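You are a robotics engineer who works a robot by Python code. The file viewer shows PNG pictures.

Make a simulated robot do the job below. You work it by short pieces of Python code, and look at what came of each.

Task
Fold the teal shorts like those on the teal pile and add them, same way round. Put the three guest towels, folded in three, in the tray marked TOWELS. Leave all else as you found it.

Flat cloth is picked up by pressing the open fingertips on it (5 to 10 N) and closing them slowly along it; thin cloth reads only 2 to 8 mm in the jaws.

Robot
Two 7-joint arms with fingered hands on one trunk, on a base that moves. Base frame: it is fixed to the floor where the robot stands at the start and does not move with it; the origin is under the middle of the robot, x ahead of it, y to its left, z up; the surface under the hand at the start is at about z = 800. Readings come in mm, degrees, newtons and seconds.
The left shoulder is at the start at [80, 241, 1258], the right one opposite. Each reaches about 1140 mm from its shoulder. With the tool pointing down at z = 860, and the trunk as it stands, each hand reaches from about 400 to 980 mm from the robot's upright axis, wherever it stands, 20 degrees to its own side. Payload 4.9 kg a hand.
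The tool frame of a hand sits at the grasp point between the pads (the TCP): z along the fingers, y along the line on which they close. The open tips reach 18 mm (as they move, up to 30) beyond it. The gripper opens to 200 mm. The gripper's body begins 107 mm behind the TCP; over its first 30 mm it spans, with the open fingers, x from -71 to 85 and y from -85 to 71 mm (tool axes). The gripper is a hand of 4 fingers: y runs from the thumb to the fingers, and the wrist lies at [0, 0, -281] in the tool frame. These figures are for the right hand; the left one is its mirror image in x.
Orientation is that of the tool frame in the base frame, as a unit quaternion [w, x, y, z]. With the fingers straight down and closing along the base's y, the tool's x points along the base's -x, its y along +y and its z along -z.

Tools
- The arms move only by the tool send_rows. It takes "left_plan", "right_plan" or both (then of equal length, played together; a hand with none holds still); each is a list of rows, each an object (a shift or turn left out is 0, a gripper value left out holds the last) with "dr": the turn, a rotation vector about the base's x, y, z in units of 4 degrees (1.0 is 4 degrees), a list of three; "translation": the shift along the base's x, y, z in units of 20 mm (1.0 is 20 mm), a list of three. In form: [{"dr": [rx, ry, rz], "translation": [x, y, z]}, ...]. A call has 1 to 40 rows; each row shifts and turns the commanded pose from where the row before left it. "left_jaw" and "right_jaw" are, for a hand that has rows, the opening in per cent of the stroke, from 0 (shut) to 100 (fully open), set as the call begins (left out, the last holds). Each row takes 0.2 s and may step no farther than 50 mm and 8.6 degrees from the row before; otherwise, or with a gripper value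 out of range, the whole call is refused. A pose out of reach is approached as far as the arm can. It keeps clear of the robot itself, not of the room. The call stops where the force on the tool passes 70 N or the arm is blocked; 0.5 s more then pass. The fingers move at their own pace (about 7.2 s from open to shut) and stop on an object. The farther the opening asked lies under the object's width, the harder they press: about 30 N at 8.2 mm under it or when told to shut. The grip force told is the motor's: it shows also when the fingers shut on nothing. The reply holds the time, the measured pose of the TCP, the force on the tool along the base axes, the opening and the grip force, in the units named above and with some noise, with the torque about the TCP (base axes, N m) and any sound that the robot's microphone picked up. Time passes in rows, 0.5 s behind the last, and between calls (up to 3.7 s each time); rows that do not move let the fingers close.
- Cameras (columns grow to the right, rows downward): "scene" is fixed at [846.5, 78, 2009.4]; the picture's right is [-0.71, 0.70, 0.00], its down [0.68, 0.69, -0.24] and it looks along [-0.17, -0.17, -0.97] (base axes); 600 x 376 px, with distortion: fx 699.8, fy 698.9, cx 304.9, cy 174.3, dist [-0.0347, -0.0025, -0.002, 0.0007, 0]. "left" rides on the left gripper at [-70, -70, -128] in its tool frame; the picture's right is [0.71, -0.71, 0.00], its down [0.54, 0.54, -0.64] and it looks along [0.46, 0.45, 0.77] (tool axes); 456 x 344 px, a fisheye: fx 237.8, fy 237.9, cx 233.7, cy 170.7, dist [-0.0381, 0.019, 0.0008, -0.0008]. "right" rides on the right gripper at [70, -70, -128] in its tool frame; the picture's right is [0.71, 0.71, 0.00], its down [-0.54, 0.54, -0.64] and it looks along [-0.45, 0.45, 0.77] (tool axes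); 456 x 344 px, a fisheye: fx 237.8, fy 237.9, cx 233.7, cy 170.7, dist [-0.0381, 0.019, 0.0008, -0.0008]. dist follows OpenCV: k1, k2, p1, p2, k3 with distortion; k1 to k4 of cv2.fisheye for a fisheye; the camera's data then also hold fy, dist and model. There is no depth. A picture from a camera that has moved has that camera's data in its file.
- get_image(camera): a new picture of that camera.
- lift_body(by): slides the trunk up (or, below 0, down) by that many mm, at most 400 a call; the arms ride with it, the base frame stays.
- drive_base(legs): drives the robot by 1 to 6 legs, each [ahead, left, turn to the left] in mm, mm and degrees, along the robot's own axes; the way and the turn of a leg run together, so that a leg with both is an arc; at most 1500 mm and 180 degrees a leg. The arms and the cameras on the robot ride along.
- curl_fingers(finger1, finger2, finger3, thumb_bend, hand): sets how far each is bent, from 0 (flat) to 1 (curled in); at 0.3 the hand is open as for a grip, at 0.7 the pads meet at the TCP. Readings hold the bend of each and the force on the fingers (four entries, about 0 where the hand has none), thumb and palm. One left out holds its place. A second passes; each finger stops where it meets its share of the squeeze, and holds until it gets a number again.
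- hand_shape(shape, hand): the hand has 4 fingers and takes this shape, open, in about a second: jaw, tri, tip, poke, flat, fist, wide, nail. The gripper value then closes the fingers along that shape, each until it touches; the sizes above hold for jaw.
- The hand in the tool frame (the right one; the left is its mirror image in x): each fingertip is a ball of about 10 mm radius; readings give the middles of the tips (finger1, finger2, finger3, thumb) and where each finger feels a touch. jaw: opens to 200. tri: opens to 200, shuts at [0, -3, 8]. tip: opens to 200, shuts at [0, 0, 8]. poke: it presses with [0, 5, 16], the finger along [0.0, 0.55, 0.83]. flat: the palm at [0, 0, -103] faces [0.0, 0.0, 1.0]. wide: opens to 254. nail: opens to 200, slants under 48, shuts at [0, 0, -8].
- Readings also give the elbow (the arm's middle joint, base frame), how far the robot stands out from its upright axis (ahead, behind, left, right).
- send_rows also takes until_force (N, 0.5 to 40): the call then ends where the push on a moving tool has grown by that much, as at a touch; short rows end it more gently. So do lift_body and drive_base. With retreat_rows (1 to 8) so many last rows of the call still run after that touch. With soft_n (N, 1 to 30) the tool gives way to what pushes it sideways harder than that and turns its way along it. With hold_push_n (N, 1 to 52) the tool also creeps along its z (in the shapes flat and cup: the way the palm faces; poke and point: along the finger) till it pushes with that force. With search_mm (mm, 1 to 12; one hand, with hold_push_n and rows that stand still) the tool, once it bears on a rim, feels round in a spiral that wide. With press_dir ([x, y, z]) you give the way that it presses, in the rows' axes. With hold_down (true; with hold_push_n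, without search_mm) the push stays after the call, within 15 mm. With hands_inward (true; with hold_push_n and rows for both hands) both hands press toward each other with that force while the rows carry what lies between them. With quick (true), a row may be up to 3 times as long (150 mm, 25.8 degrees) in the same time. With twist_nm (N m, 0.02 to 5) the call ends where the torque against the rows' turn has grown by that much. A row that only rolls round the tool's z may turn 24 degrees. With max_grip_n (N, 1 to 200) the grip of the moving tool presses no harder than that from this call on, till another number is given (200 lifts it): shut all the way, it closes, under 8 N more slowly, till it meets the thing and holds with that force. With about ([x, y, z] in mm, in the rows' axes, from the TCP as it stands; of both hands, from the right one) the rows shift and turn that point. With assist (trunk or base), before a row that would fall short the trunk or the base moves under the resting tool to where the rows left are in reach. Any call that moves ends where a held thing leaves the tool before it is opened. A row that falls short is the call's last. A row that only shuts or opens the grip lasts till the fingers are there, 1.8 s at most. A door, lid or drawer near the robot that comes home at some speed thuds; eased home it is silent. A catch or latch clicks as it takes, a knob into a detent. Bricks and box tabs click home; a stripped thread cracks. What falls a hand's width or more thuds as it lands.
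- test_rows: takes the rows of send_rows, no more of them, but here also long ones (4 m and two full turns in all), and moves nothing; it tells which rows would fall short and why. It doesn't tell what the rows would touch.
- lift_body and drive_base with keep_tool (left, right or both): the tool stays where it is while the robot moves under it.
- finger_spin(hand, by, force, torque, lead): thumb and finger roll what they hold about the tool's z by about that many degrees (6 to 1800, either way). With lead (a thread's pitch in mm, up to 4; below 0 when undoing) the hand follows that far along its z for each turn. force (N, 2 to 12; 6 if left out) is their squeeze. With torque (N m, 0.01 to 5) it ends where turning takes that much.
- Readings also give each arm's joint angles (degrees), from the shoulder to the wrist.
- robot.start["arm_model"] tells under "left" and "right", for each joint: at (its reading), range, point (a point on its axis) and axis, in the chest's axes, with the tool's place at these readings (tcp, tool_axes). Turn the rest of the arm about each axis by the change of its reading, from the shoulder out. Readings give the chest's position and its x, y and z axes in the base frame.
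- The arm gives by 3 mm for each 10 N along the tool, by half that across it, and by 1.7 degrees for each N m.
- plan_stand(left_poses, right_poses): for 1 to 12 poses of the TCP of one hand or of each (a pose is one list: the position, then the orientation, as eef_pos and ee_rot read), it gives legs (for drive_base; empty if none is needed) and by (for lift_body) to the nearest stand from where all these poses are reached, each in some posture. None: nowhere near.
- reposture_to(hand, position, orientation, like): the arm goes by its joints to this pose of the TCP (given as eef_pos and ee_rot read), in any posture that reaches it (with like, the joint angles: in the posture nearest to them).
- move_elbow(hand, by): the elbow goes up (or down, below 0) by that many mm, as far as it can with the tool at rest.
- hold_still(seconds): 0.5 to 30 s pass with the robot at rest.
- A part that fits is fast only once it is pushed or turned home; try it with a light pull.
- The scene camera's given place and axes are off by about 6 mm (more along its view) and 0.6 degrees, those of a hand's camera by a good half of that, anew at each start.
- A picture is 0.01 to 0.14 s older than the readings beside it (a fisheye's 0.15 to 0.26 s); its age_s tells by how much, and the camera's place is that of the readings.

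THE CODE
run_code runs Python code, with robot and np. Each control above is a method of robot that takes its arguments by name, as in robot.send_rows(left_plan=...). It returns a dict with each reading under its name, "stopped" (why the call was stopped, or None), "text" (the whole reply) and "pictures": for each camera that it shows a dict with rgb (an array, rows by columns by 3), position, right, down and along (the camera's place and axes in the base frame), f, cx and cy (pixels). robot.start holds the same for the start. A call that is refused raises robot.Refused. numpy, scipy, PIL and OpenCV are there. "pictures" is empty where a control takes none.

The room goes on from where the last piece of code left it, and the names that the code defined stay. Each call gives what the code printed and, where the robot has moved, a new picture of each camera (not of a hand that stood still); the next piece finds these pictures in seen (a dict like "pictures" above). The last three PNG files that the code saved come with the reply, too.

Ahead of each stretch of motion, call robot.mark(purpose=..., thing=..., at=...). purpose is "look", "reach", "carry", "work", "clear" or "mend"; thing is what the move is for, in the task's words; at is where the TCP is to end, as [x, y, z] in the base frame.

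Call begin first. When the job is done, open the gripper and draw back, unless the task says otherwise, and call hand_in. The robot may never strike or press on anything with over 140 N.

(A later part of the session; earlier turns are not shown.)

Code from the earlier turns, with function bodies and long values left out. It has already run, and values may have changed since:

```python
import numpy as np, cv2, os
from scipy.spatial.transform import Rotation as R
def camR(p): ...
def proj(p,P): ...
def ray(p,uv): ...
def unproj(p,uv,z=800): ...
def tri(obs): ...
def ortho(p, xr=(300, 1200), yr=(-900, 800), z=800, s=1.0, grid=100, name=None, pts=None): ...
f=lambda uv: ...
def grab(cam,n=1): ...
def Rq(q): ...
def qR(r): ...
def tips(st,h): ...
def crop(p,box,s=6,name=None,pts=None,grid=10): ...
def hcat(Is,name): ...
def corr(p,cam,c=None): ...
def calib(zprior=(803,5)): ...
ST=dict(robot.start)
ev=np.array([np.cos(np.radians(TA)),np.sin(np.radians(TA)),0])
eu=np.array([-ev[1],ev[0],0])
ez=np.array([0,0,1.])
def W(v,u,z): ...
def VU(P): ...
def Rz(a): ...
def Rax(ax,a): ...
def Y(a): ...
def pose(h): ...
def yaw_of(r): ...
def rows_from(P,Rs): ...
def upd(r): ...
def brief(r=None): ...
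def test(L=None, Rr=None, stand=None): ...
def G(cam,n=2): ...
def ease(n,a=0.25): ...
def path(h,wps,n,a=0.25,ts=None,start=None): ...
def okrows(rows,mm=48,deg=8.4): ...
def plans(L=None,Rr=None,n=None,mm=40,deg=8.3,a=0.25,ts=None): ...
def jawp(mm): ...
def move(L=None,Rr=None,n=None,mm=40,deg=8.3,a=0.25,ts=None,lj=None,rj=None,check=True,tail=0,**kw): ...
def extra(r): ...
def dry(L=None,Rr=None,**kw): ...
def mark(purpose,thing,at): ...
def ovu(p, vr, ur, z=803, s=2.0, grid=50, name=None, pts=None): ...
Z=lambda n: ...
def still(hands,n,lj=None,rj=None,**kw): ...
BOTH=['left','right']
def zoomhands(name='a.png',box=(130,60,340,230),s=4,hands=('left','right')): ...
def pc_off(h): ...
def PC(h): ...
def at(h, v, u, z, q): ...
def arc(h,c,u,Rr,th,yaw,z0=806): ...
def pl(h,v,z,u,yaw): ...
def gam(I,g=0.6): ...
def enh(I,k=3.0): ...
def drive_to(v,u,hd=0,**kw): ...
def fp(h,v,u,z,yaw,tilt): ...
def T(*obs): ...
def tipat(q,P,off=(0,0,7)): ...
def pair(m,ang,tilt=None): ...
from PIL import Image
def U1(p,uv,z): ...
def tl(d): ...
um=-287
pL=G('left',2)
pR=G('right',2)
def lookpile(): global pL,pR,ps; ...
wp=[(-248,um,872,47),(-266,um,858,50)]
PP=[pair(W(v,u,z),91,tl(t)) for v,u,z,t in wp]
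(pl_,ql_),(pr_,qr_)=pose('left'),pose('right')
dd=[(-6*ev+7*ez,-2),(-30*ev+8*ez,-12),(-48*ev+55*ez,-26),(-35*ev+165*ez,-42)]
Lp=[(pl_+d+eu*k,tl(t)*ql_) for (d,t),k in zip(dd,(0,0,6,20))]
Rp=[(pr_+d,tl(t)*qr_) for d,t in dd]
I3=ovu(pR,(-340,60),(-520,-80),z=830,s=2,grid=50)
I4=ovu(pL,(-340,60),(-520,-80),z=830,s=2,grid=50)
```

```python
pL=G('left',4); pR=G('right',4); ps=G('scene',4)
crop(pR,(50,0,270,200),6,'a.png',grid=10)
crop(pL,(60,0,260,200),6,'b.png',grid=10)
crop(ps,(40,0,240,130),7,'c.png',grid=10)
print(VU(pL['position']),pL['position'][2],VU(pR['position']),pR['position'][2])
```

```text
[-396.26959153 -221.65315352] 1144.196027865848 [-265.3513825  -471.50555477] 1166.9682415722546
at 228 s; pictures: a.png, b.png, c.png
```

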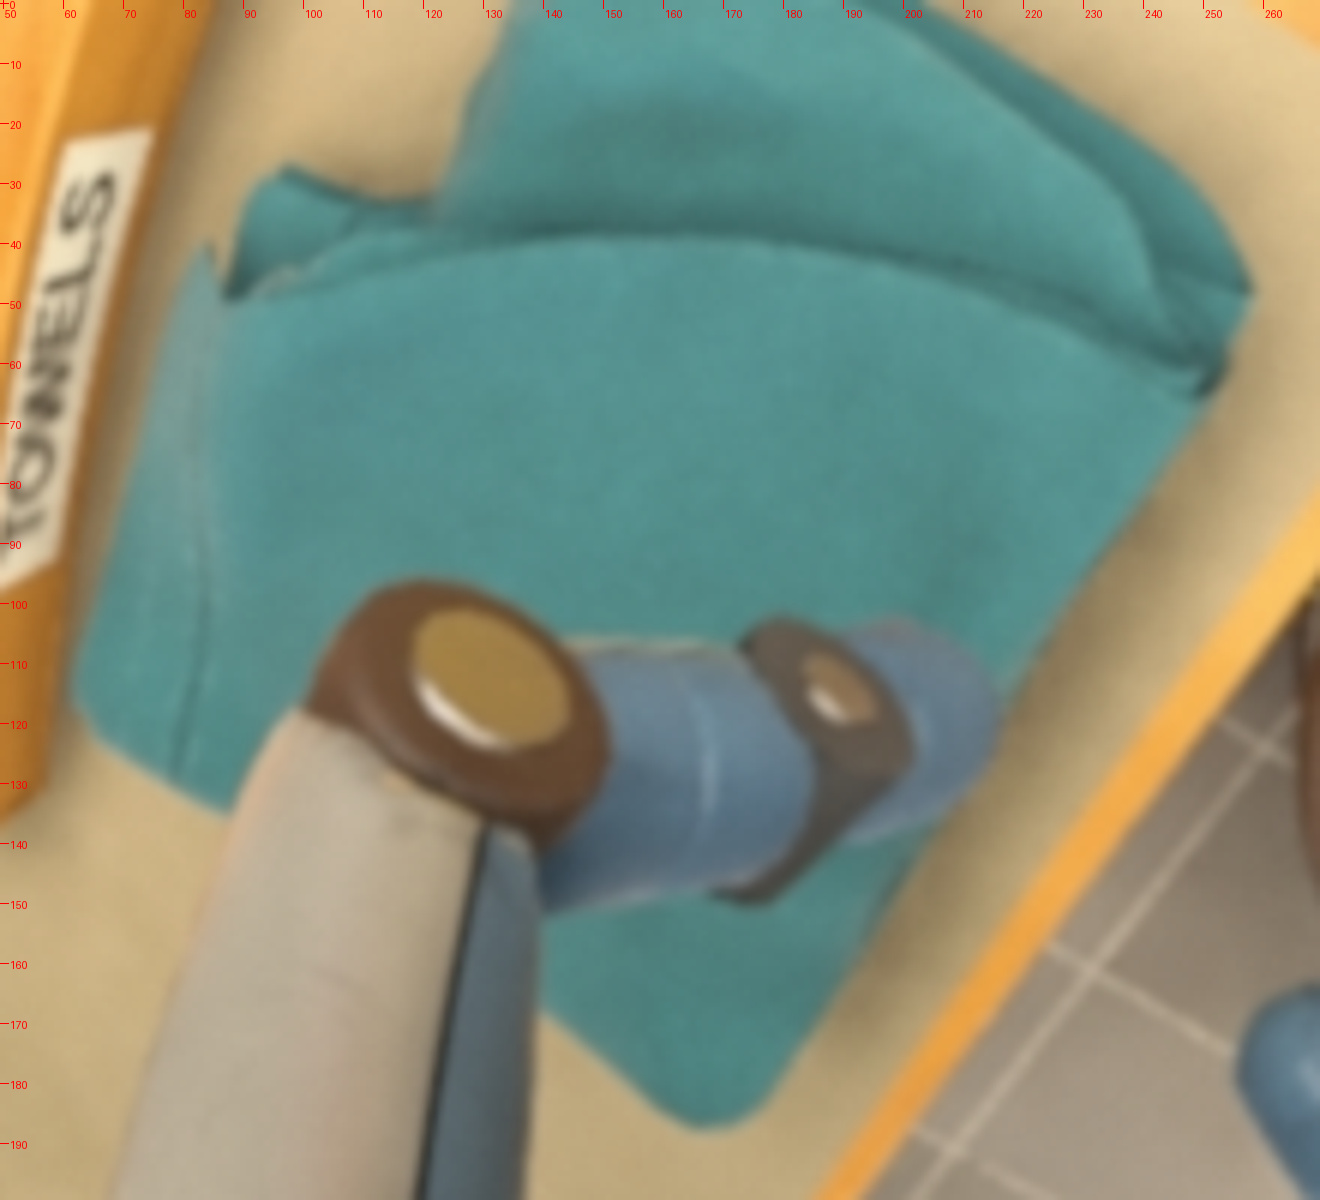

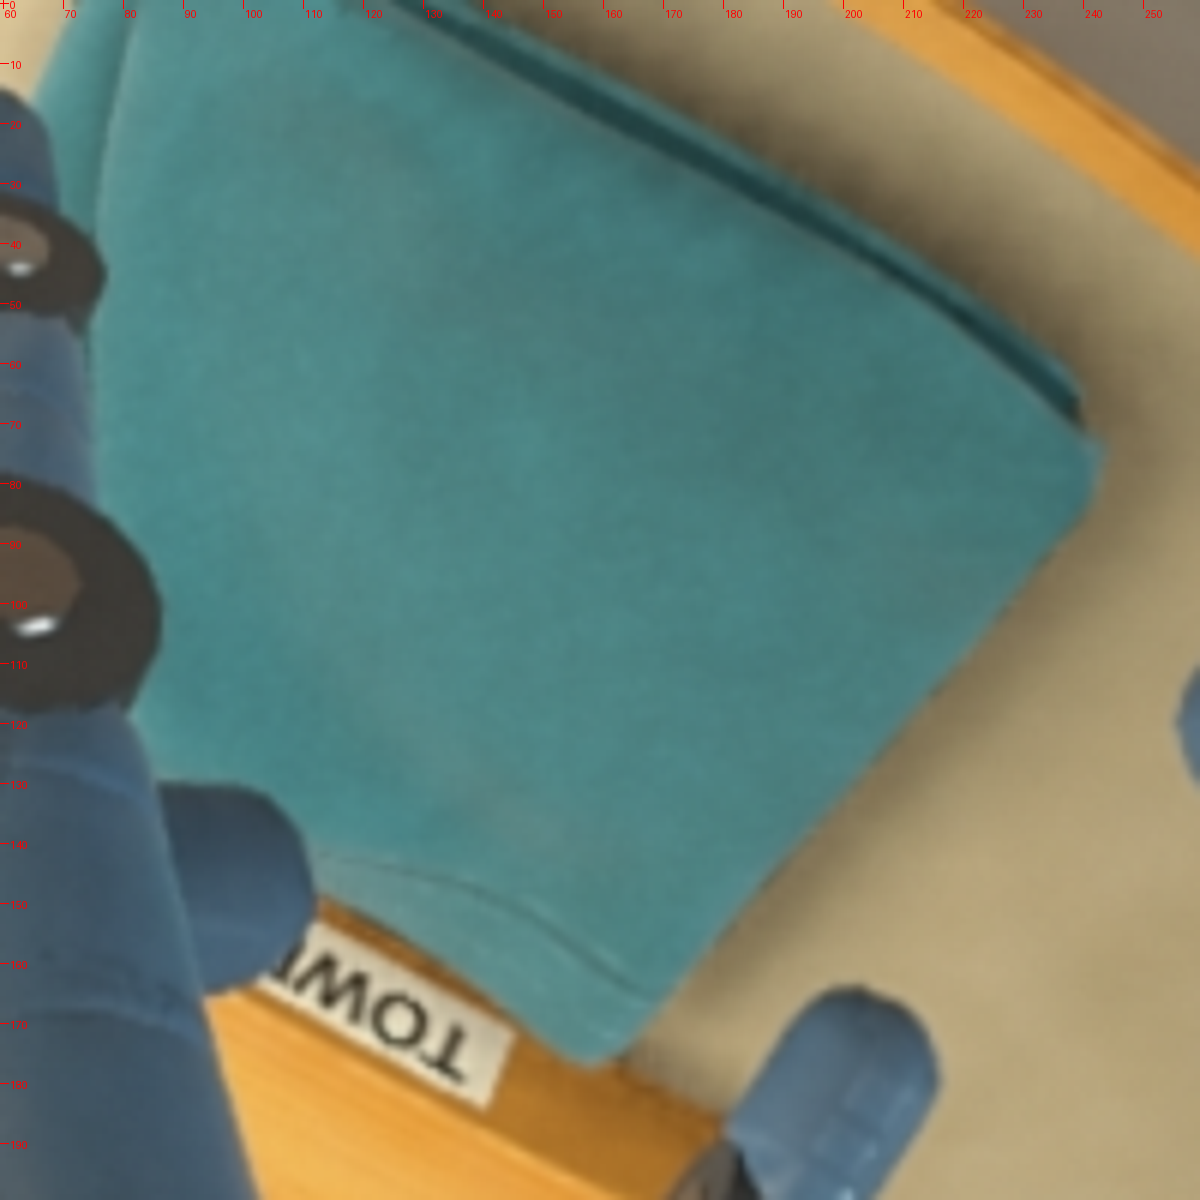

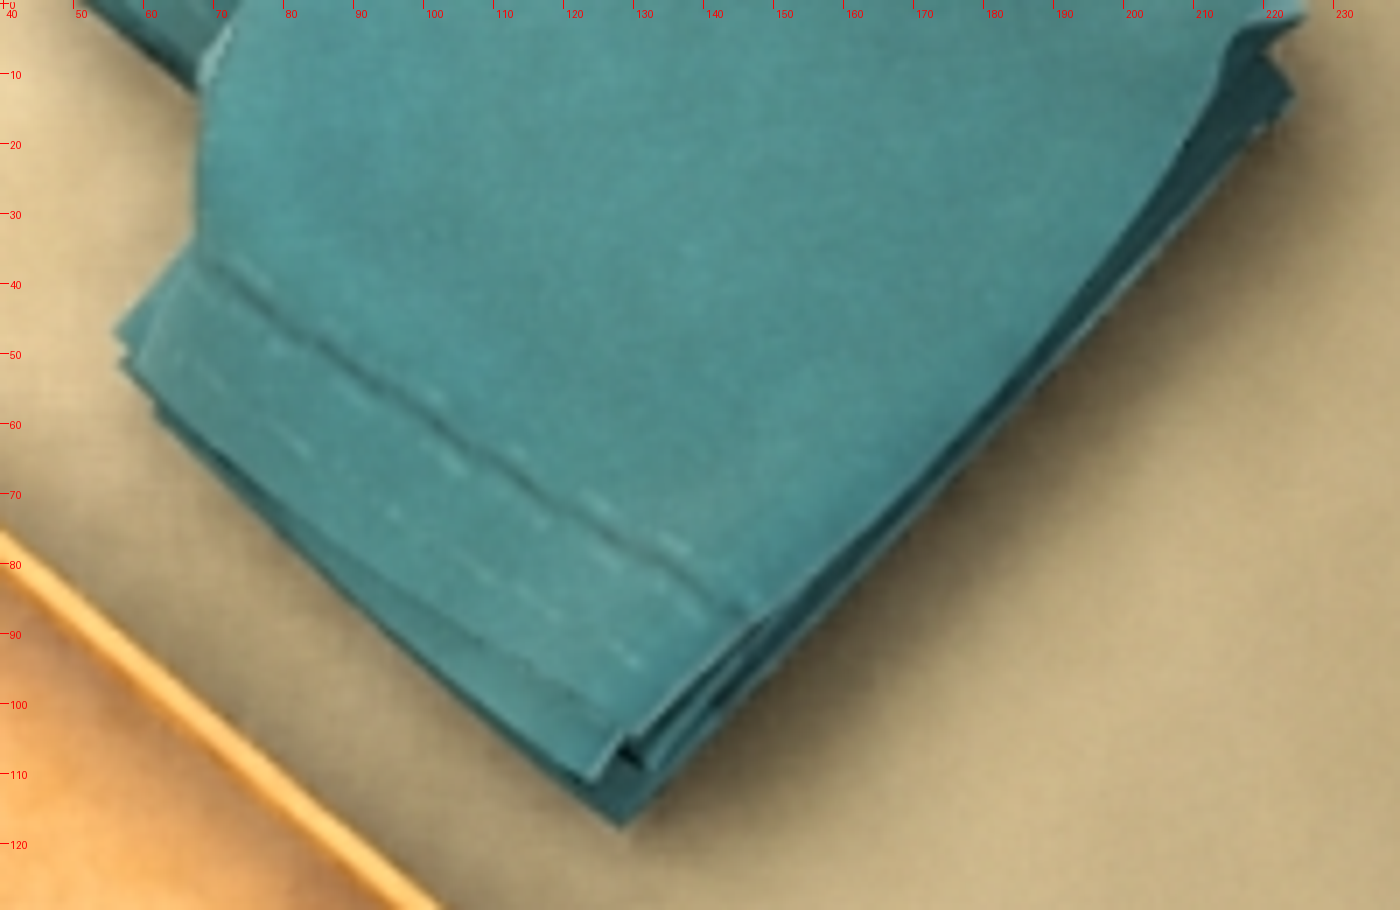

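```python
print('seam right end'); T((ps,(68,36)),(pR,(87,50)))
print('waist corner R top'); T((ps,(59,51)),(pR,(84,40)))
print('seam left end'); T((ps,(146,88)),(pR,(79,129)),(pL,(168,167)))
print('waist corner L'); T((ps,(127,104)),(pR,(62,115)),(pL,(158,177)))
print('near-left corner'); T((ps,(225,0)),(pR,(170,187)),(pL,(243,75)))
# height along the seam line: match scene seam points with the left/right camera's seam line
import itertools
seamS=np.array([(68,36),(85,48.5),(100,59.5),(115,69.5),(130,78.5),(146,88)],float)
seamR=np.array([(87,50),(83,60),(82.5,75),(83,90),(83.5,100),(82.5,112),(79,129)],float)
def dline(p,L):
    d=[]
    for a,b in zip(L[:-1],L[1:]):
        t=np.clip((p-a)@(b-a)/((b-a)@(b-a)),0,1); d.append(np.linalg.norm(p-a-t*(b-a)))
    return min(d)
for s_ in seamS:
    zs=np.arange(815,900); e=[dline(np.asarray(proj(pR,U1(ps,s_,z))).reshape(-1),seamR) for z in zs]
    z=zs[np.argmin(e)]; print(VU(U1(ps,s_,z)).round(),z,round(min(e),1))
```

```text
seam right end
[ -44. -318.] 858.4 [0.5, 0.5]
waist corner R top
[ -15. -322.] 837.2 [0.1, 0.1]
seam left end
[ -60. -151.] 848.3 [6.8, 3.4, 5.2]
waist corner L
[ -14. -157.] 848.2 [8.7, 7.3, 2.6]
near-left corner
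[-282. -153.] 847.8 [1.0, 4.6, 4.9]
[ -45. -317.] 860 0.1
[ -47. -277.] 858 0.1
[ -50. -246.] 850 0.2
[ -55. -215.] 844 0.2
[ -59. -181.] 846 0.1
[ -65. -148.] 843 4.1
at 228 s; pictures: none, as the robot has not moved
```

```python
mark('reach','guest towels',W(-300,560,1030))
drive_to(-735,400,0)
ps=G('scene',3); pL=G('left',3); pR=G('right',3)
Image.fromarray(np.hstack([pL['rgb'],pR['rgb']]).astype(np.uint8)).resize((1824,688),Image.LANCZOS).save('h.png')
I3=ovu(pR,(-420,380),(450,950),z=812,s=1.3,grid=50); I4=ovu(pL,(-420,380),(450,950),z=812,s=1.3,grid=50); I5=ovu(ps,(-420,380),(450,950),z=812,s=1.3,grid=50); hcat([I4,I3,I5],'b.png')
```

```text
t=232.1 stopped=None base=[33.9, 60.2, 4.9] chest=[42.7, 57.1, 1428.6]
 left: p=[ 479.3  225.4 1028.8] vu=[-279.  538.] yaw=-92.0 z=[ 0.14  0.01 -0.99] F=[-1.2, -1.2, 0.1] open=48.5 grip=0.1 ff=[0.0, 0.0, 0.1, 0.0, 0.0, 0.0] J=[51.9, 69.3, -102.3, 140.9, 59.1, -98.1, 81.6]
 right: p=[ 5.000e+02 -4.000e-01  1.033e+03] vu=[-278.  311.] yaw=82.1 z=[ 0.14  0.01 -0.99] F=[0.9, -0.2, -0.1] open=47.4 grip=0.1 ff=[0.1, 0.0, 0.0, 0.1, 0.1, 0.0] J=[42.6, 81.0, -105.4, 138.8, 64.5, -87.9, -69.1]
base vu [-737.  413.] -0.2
at 232 s; pictures: scene, right, left, h.png, b.png
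```

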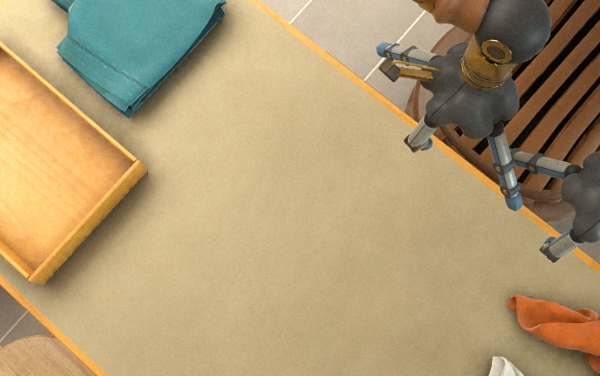

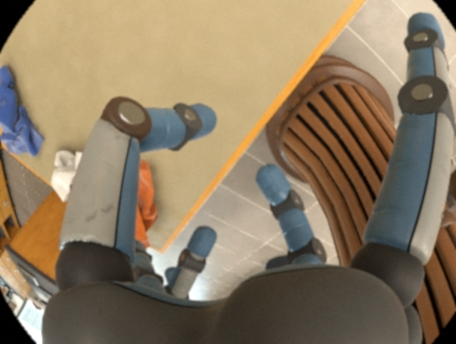

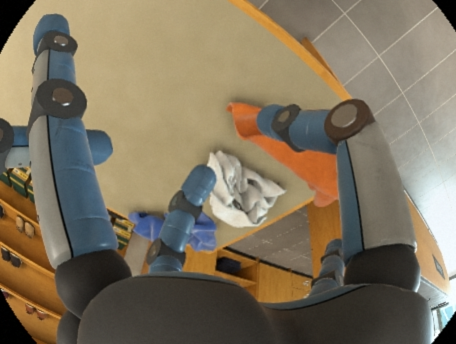

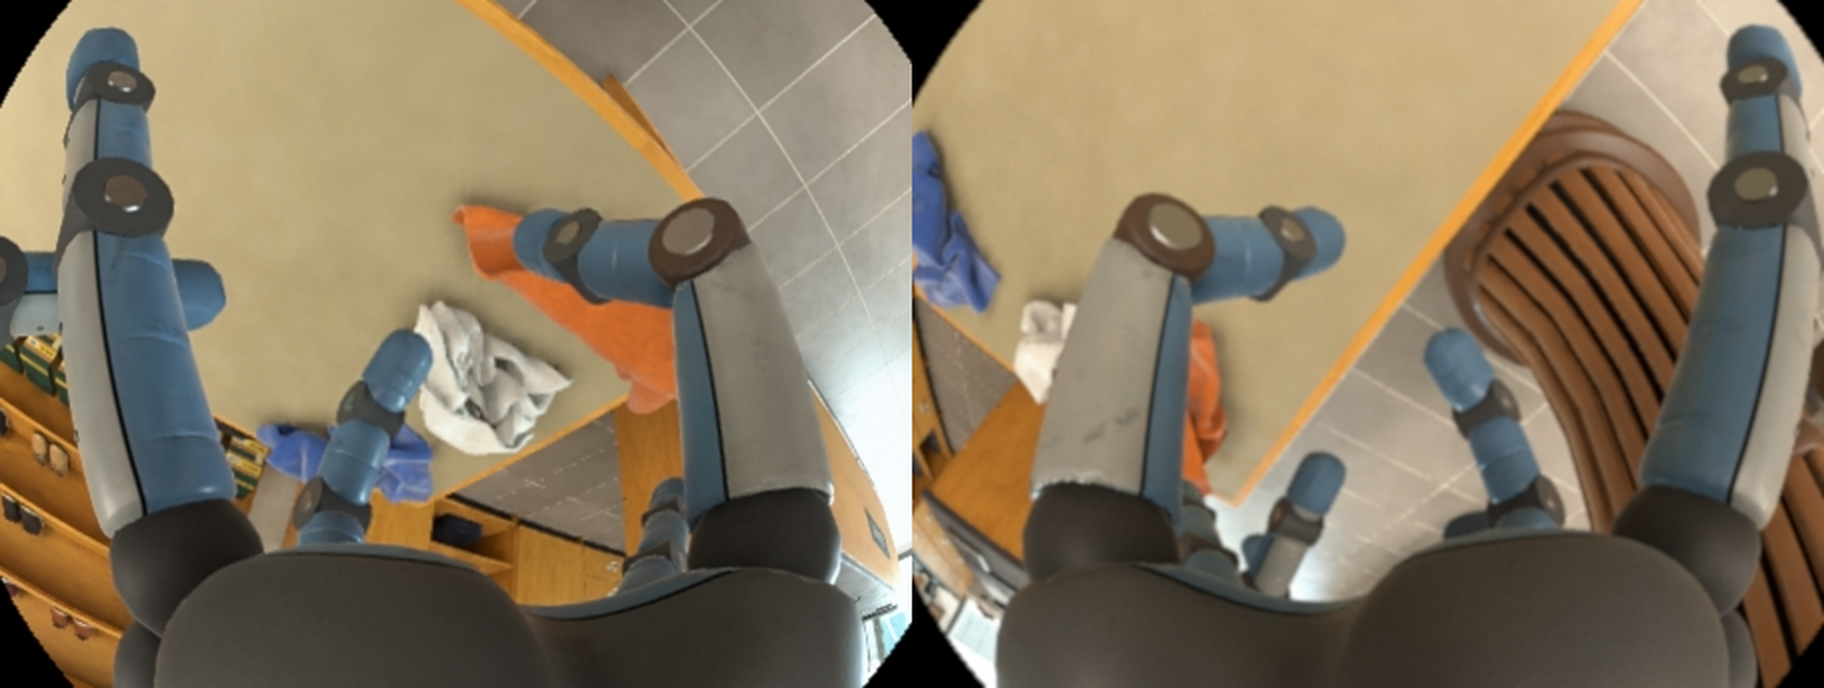

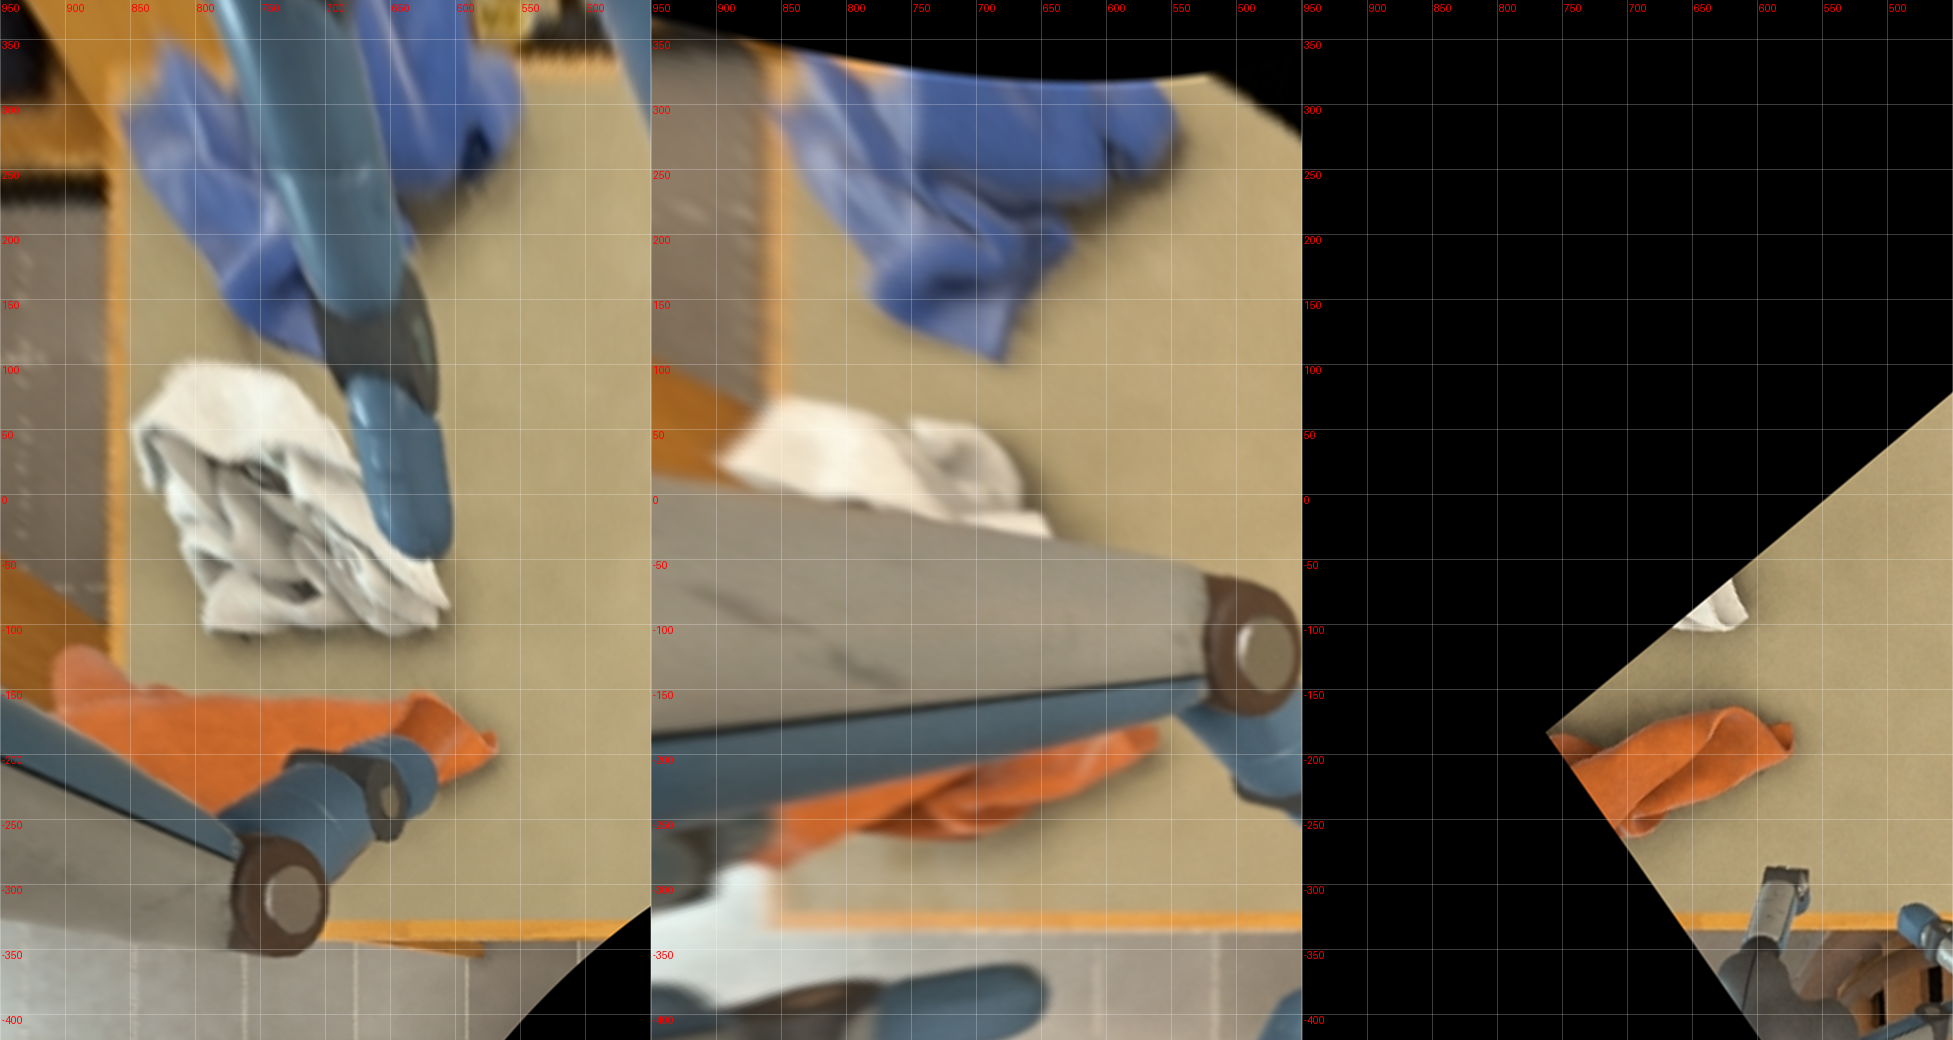

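```python
ps=G('scene',5); pL=G('left',5); pR=G('right',5)
crop(ps,(480,280,600,376),10,'a.png',grid=10)
crop(pL,(190,85,350,240),8,'b.png',grid=10)
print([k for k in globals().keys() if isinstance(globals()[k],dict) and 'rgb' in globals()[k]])
import glob; print(glob.glob('*.pkl'),glob.glob('*.png'))
```

```text
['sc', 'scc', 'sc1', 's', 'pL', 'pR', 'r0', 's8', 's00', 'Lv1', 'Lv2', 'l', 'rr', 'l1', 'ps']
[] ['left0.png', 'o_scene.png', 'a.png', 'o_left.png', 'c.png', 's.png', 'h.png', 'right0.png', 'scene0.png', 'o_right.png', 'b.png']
at 232 s; pictures: a.png, b.png
```

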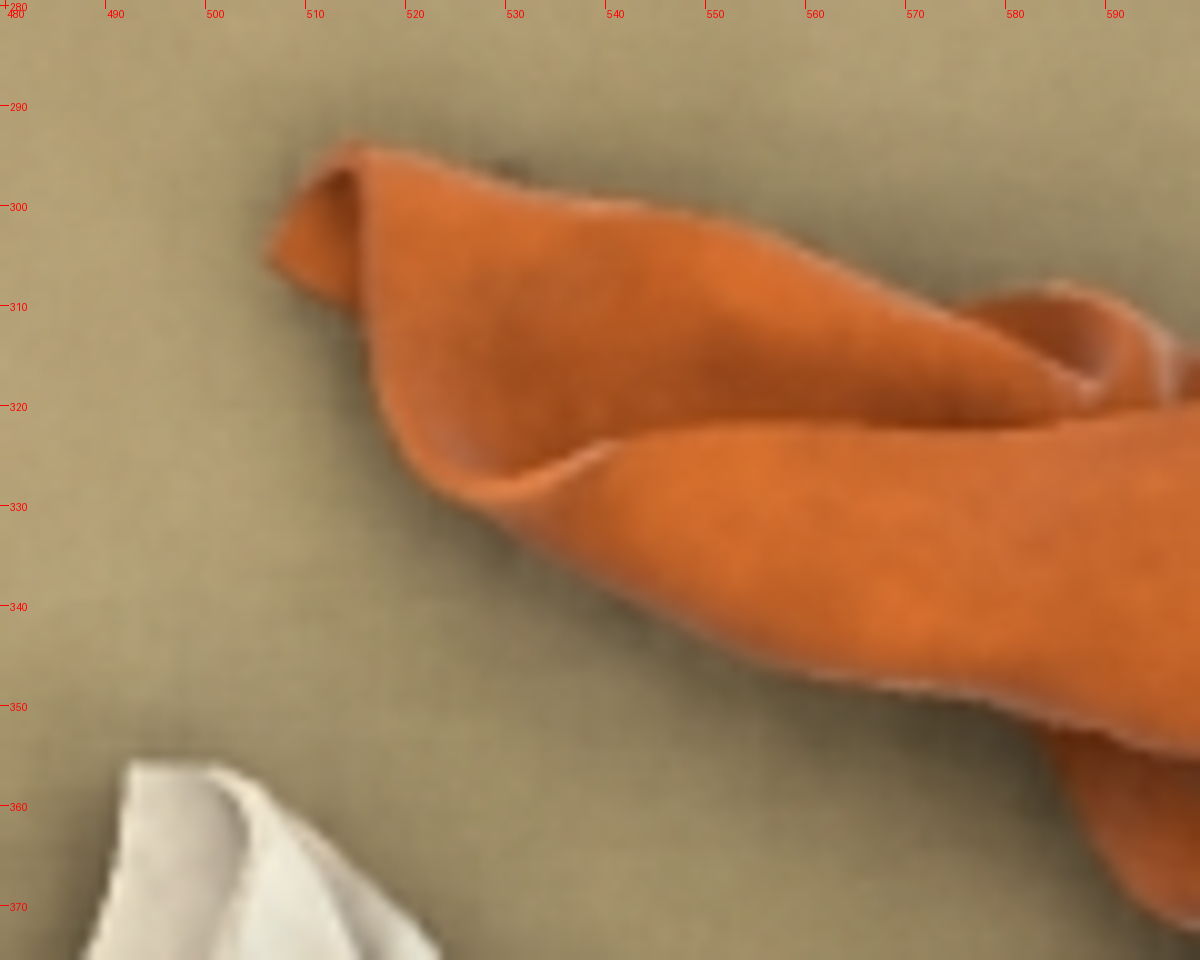

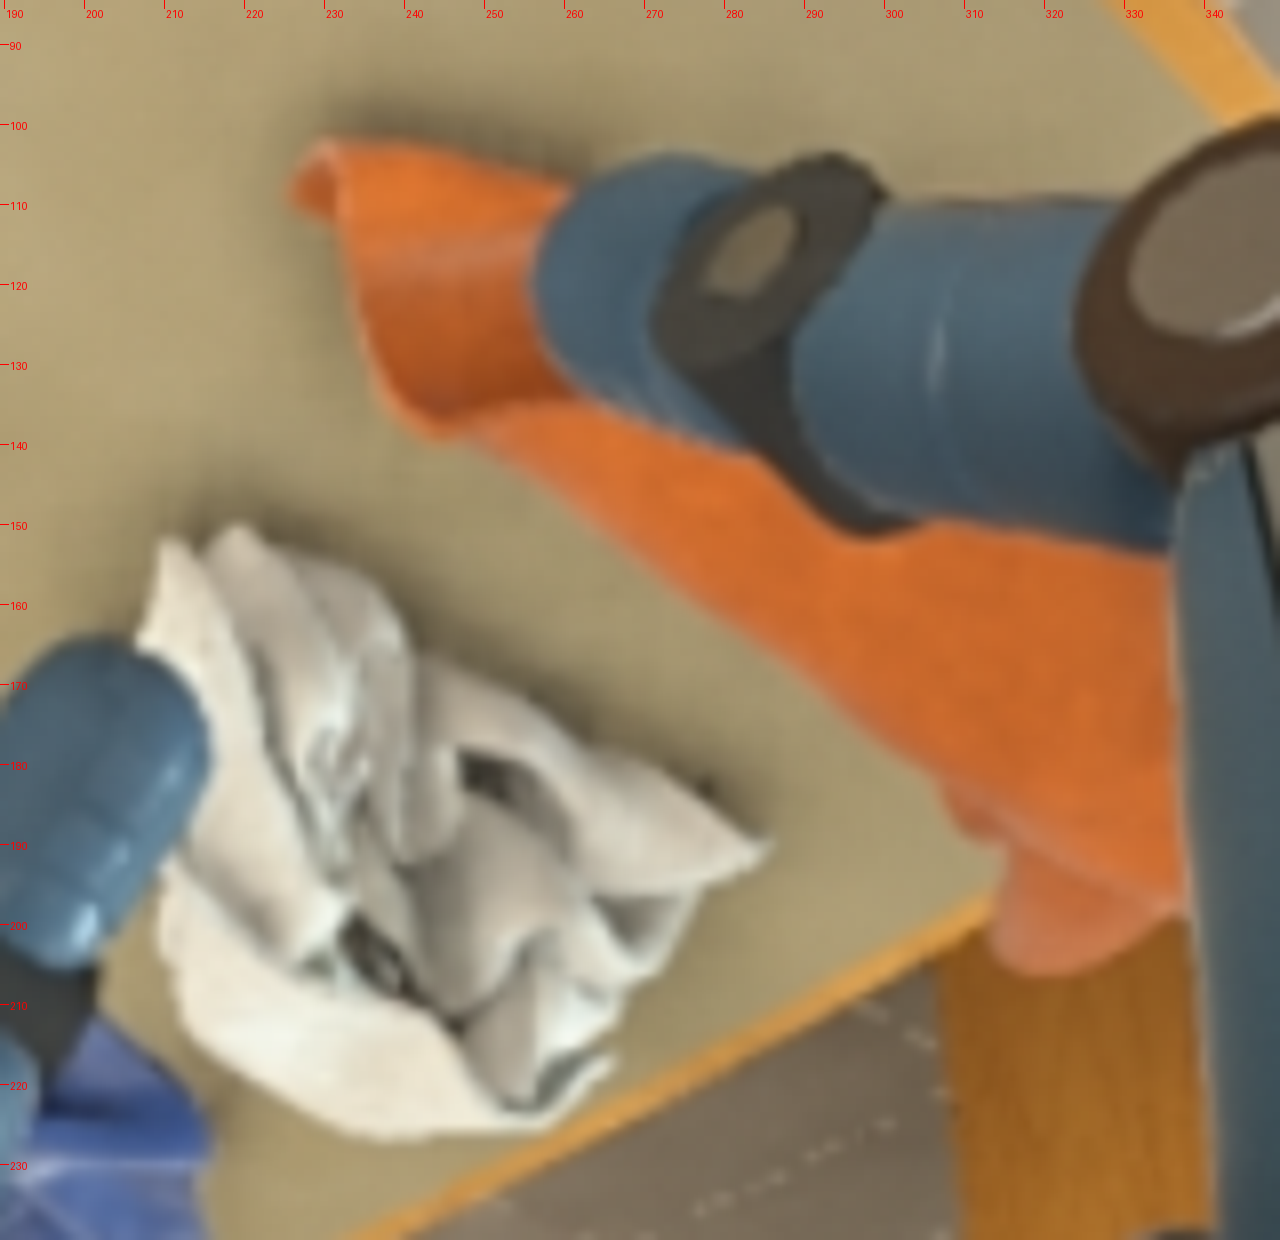

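```python
print('K'); T((ps,(506,305.5)),(pL,(225.8,109)))
print('ridge end'); T((ps,(514.5,295)),(pL,(230.5,103)))
print('2nd ridge'); T((ps,(528,329)),(pL,(244,138)))
for uv in [(530,299),(555,303),(515,311)]: print(uv,VU(U1(ps,uv,822)).round())
hcat([ovu(ps,(-280,-130),(540,720),z=815,s=5,grid=10),ovu(pL,(-280,-130),(540,720),z=815,s=5,grid=10)],'a.png')
Image.open('left0.png').resize((1368,1032),Image.LANCZOS).save('b.png')
print(ST['text'][-1500:] if 'text' in ST else ST.keys())
```

```text
K
[-178.  575.] 801.6 [1.5, 1.5]
ridge end
[-198.  572.] 813.1 [2.8, 2.8]
2nd ridge
[-165.  624.] 826.5 [0.8, 0.8]
(530, 299) [-208.  597.]
(555, 303) [-230.  633.]
(515, 311) [-176.  590.]
t: 0.0
left_eef_pos: [622.9, 288.2, 974.7]
left_ee_rot: [0.0, 0.001, 1.0, 0.0]
left_ft_force: [0.0, 0.0, 0.0]
left_moment: [0.0, 0.0, 0.0]
left_opening: 199.8
left_grip_force: 0.1
left_shape: jaw
left_bend: [0.3, 0.3, 0.3, 0.3]
left_finger forces: [0.0, 0.0, 0.1, 0.0, 0.0, 0.0]
left_fingertips: [[-109.9, 0.0, 7.8], [-0.2, 110.7, 8.2], [110.1, -0.6, 8.0], [0.3, -108.8, 7.5]]
left_joint angles: [58.6, 83.2, -85.0, 113.8, 85.5, -97.2, 144.6]
left_elbow: [347.0, 599.0, 1209.0]
right_eef_pos: [649.6, -315.1, 960.0]
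right_ee_rot: [0.0, 0.0, 1.0, -0.001]
right_ft_force: [0.0, 0.0, 0.0]
right_moment: [0.0, 0.0, 0.0]
right_opening: 199.8
right_grip_force: 0.1
right_shape: jaw
right_bend: [0.3, 0.3, 0.3, 0.3]
right_finger forces: [0.1, 0.1, 0.1, 0.0, 0.0, 0.1]
right_fingertips: [[108.6, -0.2, 8.4], [-0.2, 109.4, 8.1], [-108.7, -0.4, 7.6], [0.2, -109.9, 8.2]]
right_joint angles: [58.7, 80.8, -84.5, 108.7, 82.8, -97.9, -40.9]
right_elbow: [345.0, -597.0, 1191.0]
trunk travel left (down, up): [-276.0, 564.0]
robot x, y, heading: [-4.9, -4.7, -0.2]
stands out: [770.0, 300.0, 680.0, 680.0]
chest position: [5.7, -0.1, 1258.2]
chest axes: [[1.0, 0.0001, -0.0045], [-0.0001, 1.0, 0.0001], [0.0045, -0.0001, 1.0]]
at 232 s; pictures: a.png, b.png
```

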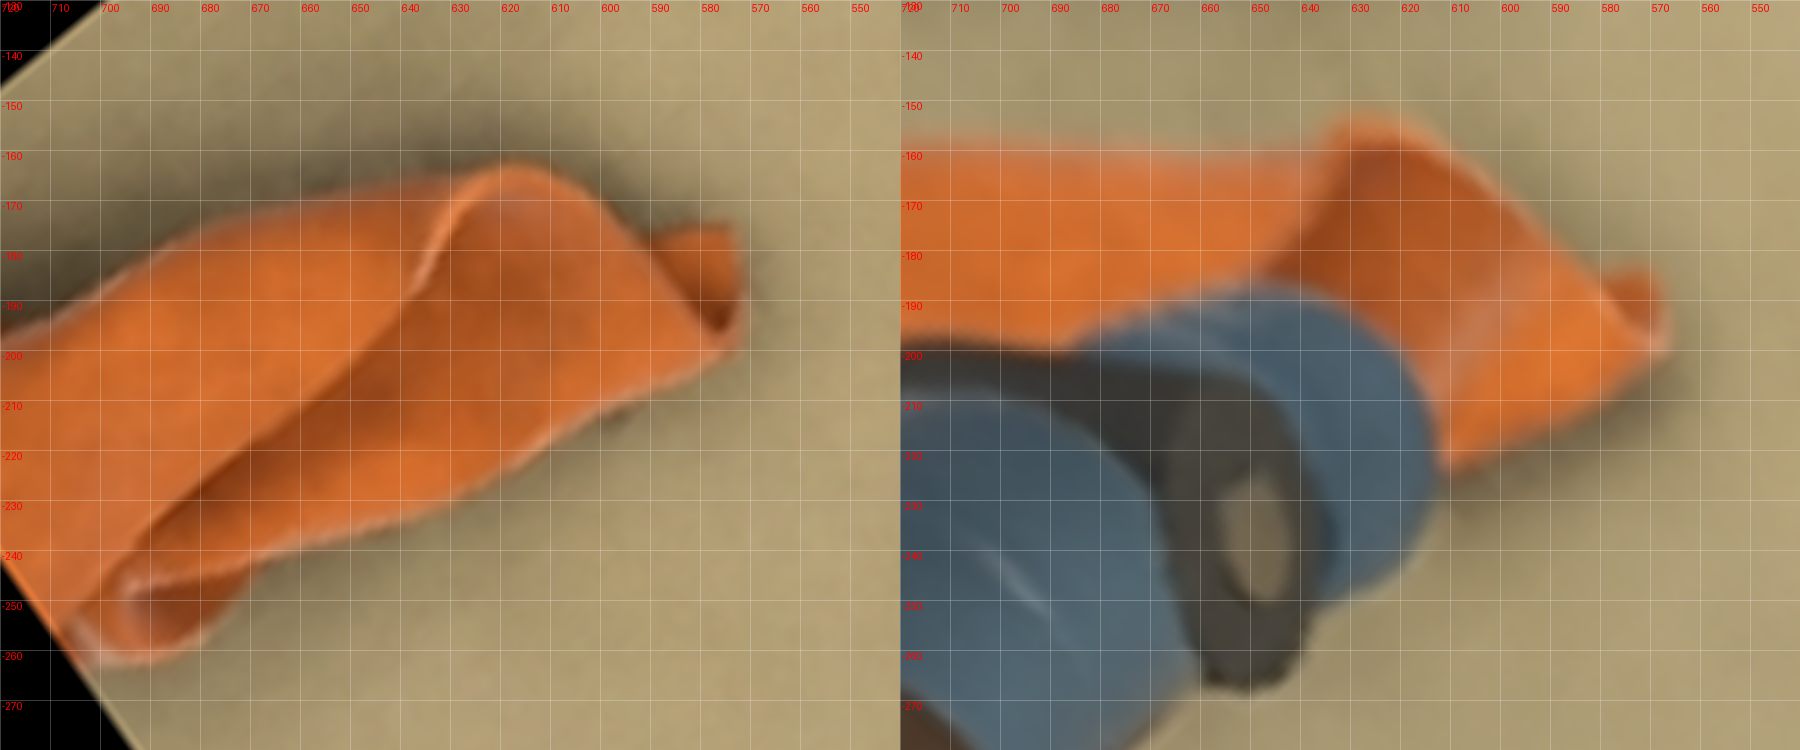

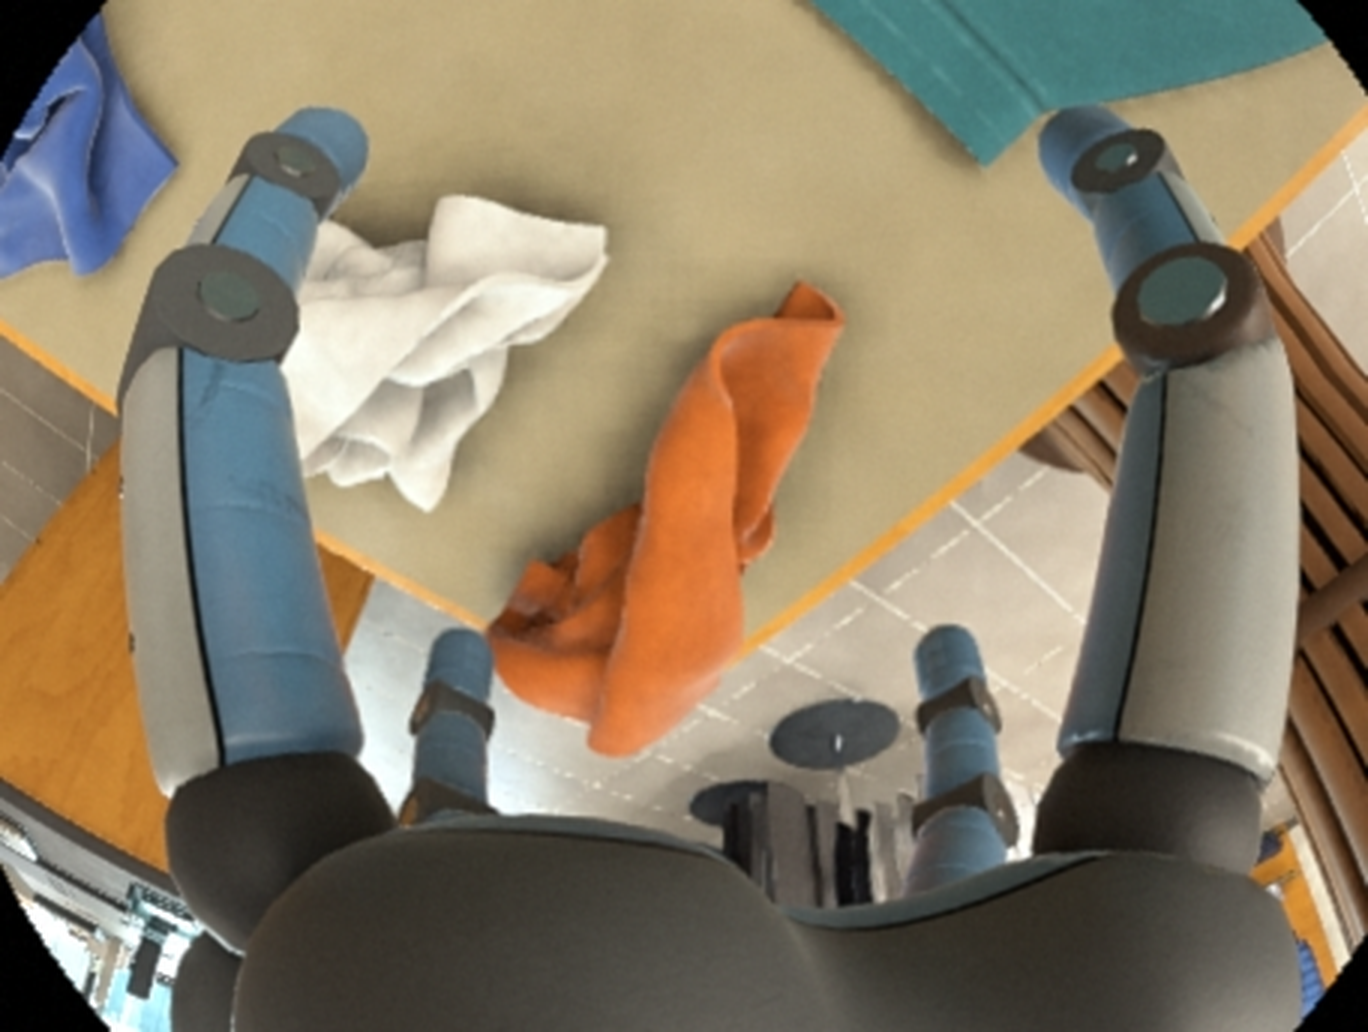

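```python
def ORI(zd,yd):
    zd=np.asarray(zd,float); zd=zd/np.linalg.norm(zd); yd=np.asarray(yd,float); yd=yd-zd*(yd@zd); yd/=np.linalg.norm(yd)
    return R.from_matrix(np.c_[np.cross(yd,zd),yd,zd])
def D3(v,u,z): return v*ev+u*eu+z*ez
def showtips():
    for h in BOTH: print(h,[(VU(x).round().tolist(),round(x[2])) for x in np.array(tips(ST,h))])
q=Y(-105)
qr=ORI(D3(0.25,0.55,-0.8),D3(-1,0,0))
Lp=[(W(-205,578,930),Y(-101)),(W(-189,584,870),q),(W(-189,584,826),q)]
Rp=[(W(-250,270,1060),None),(W(-215,230,1090),qr)]
mark('reach','orange guest towel',W(-189,584,821))
r=move(Lp,Rp,lj=54,mm=26,tail=1)
showtips()
ps=G('scene',2); pL=G('left',2)
hcat([crop(ps,(440,230,600,376),5,grid=0),crop(pL,(130,60,340,230),4,grid=0)],'a.png')
```

```text
rows 13
t=235.0 stopped=None base=[33.9, 60.4, 4.9] chest=[42.0, 57.2, 1428.7]
 left: p=[564.2 279.9 825.9] vu=[-189.  584.] yaw=-104.8 z=[-0.  0. -1.] F=[-0.2, -0.9, 1.9] open=54.0 grip=0.0 ff=[0.0, 0.0, 0.0, 0.1, 0.0, 0.0] J=[52.6, 63.6, -114.6, 109.5, 56.3, -78.2, 46.7]
 right: p=[ 570.7  -75.1 1089.5] vu=[-215.  230.] yaw=86.6 z=[ 0.2   0.57 -0.8 ] F=[-2.7, 0.2, -1.8] open=47.4 grip=0.1 ff=[0.0, 0.0, 0.1, 0.0, 0.0, 0.0] J=[80.2, 75.4, -101.7, 136.9, 77.2, -56.1, -119.6]
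  > left joints allow a turn about the tool's z of: [240.0, -170.0]
  > right joints allow a turn about the tool's z of: [310.0, -110.0]
left [([-238.0, 449.0], 838), ([-154.0, 572.0], 818), ([-140.0, 721.0], 839), ([-223.0, 597.0], 818)]
right [([-218.0, 102.0], 1018), ([-245.0, 239.0], 1077), ([-217.0, 343.0], 1183), ([-179.0, 230.0], 1090)]
at 235 s; pictures: scene, right, left, a.png
```

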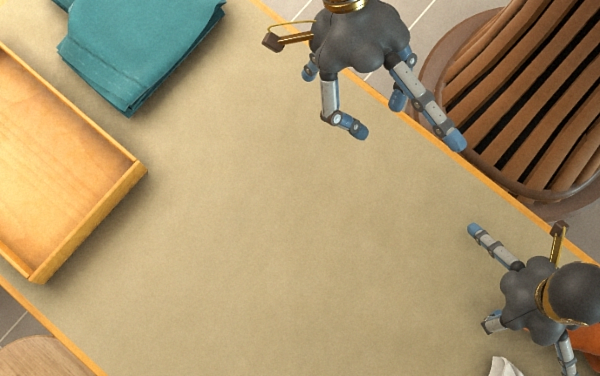

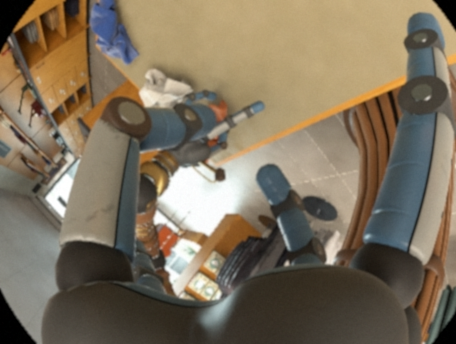

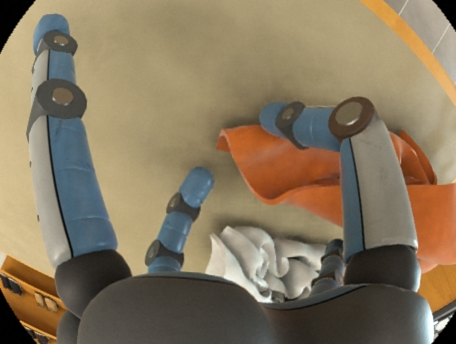

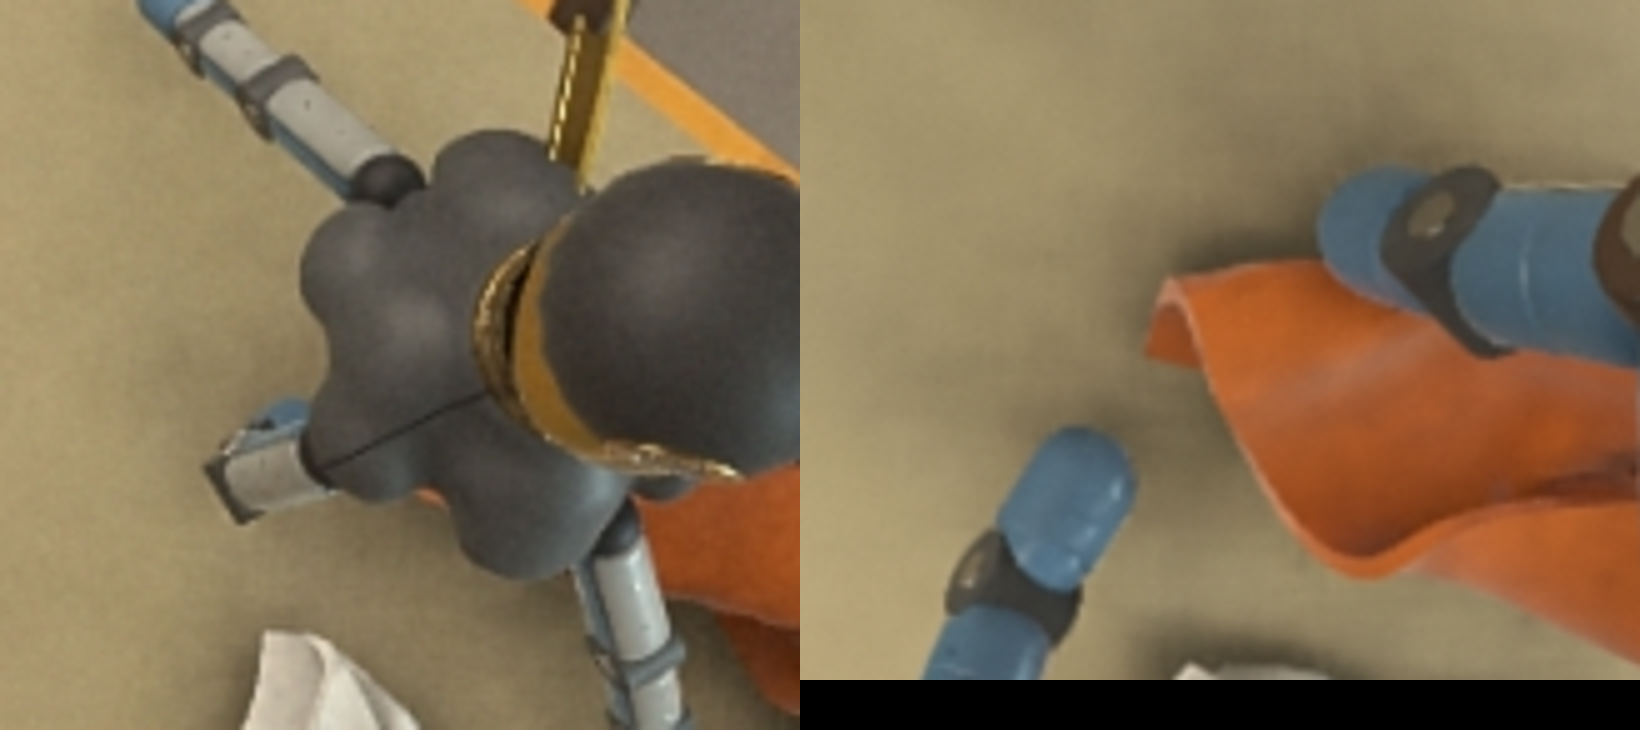

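```python
still(['left'],4,hold_push_n=5)
still(['left'],11,lj=0,hold_push_n=5)
showtips()
pL=G('left',2); pR=G('right',2)
hcat([crop(pL,(130,60,340,230),4,grid=0),crop(pR,(130,60,340,230),4,grid=0)],'a.png')
```

```text
t=236.2 stopped=None base=[33.9, 60.4, 4.9] chest=[42.0, 57.4, 1428.7]
 left: p=[563.9 279.9 823.4] vu=[-189.  584.] yaw=-104.8 z=[-0.  0. -1.] F=[-0.8, -0.4, 1.1] open=54.0 grip=0.1 ff=[0.0, 0.0, 0.0, 0.0, 0.0, 0.0] J=[52.6, 63.4, -114.7, 109.3, 56.0, -78.1, 46.7]
 right: p=[ 570.7  -74.9 1089.6] vu=[-214.  230.] yaw=86.6 z=[ 0.2   0.57 -0.8 ] F=[-2.7, 0.3, -1.9] open=47.4 grip=0.0 ff=[0.0, 0.0, 0.0, 0.0, 0.0, 0.0] J=[80.2, 75.4, -101.7, 137.0, 77.1, -56.1, -119.5]
  > left joints allow a turn about the tool's z of: [240.0, -170.0]
t=240.7 stopped=None base=[33.9, 60.4, 4.9] chest=[41.7, 57.2, 1428.7]
 left: p=[564.  279.9 821.4] vu=[-189.  584.] yaw=-104.8 z=[-0.  0. -1.] F=[0.0, -1.3, 5.9] open=0.0 grip=30.3 ff=[0.1, 0.1, 0.0, 0.0, 0.0, 0.0] J=[52.6, 63.2, -114.8, 109.1, 55.8, -78.0, 46.6]
 right: p=[ 570.6  -75.  1089.7] vu=[-215.  230.] yaw=86.6 z=[ 0.2   0.57 -0.8 ] F=[-2.7, 0.2, -1.8] open=47.4 grip=0.1 ff=[0.0, 0.0, 0.0, 0.1, 0.0, 0.0] J=[80.2, 75.4, -101.7, 136.9, 77.1, -56.1, -119.5]
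  > left joints allow a turn about the tool's z of: [240.0, -170.0]
left [([-229.0, 476.0], 816), ([-180.0, 581.0], 812), ([-151.0, 692.0], 816), ([-198.0, 587.0], 812)]
right [([-218.0, 103.0], 1018), ([-245.0, 240.0], 1077), ([-217.0, 343.0], 1183), ([-180.0, 230.0], 1090)]
at 241 s; pictures: scene, left, a.png
```

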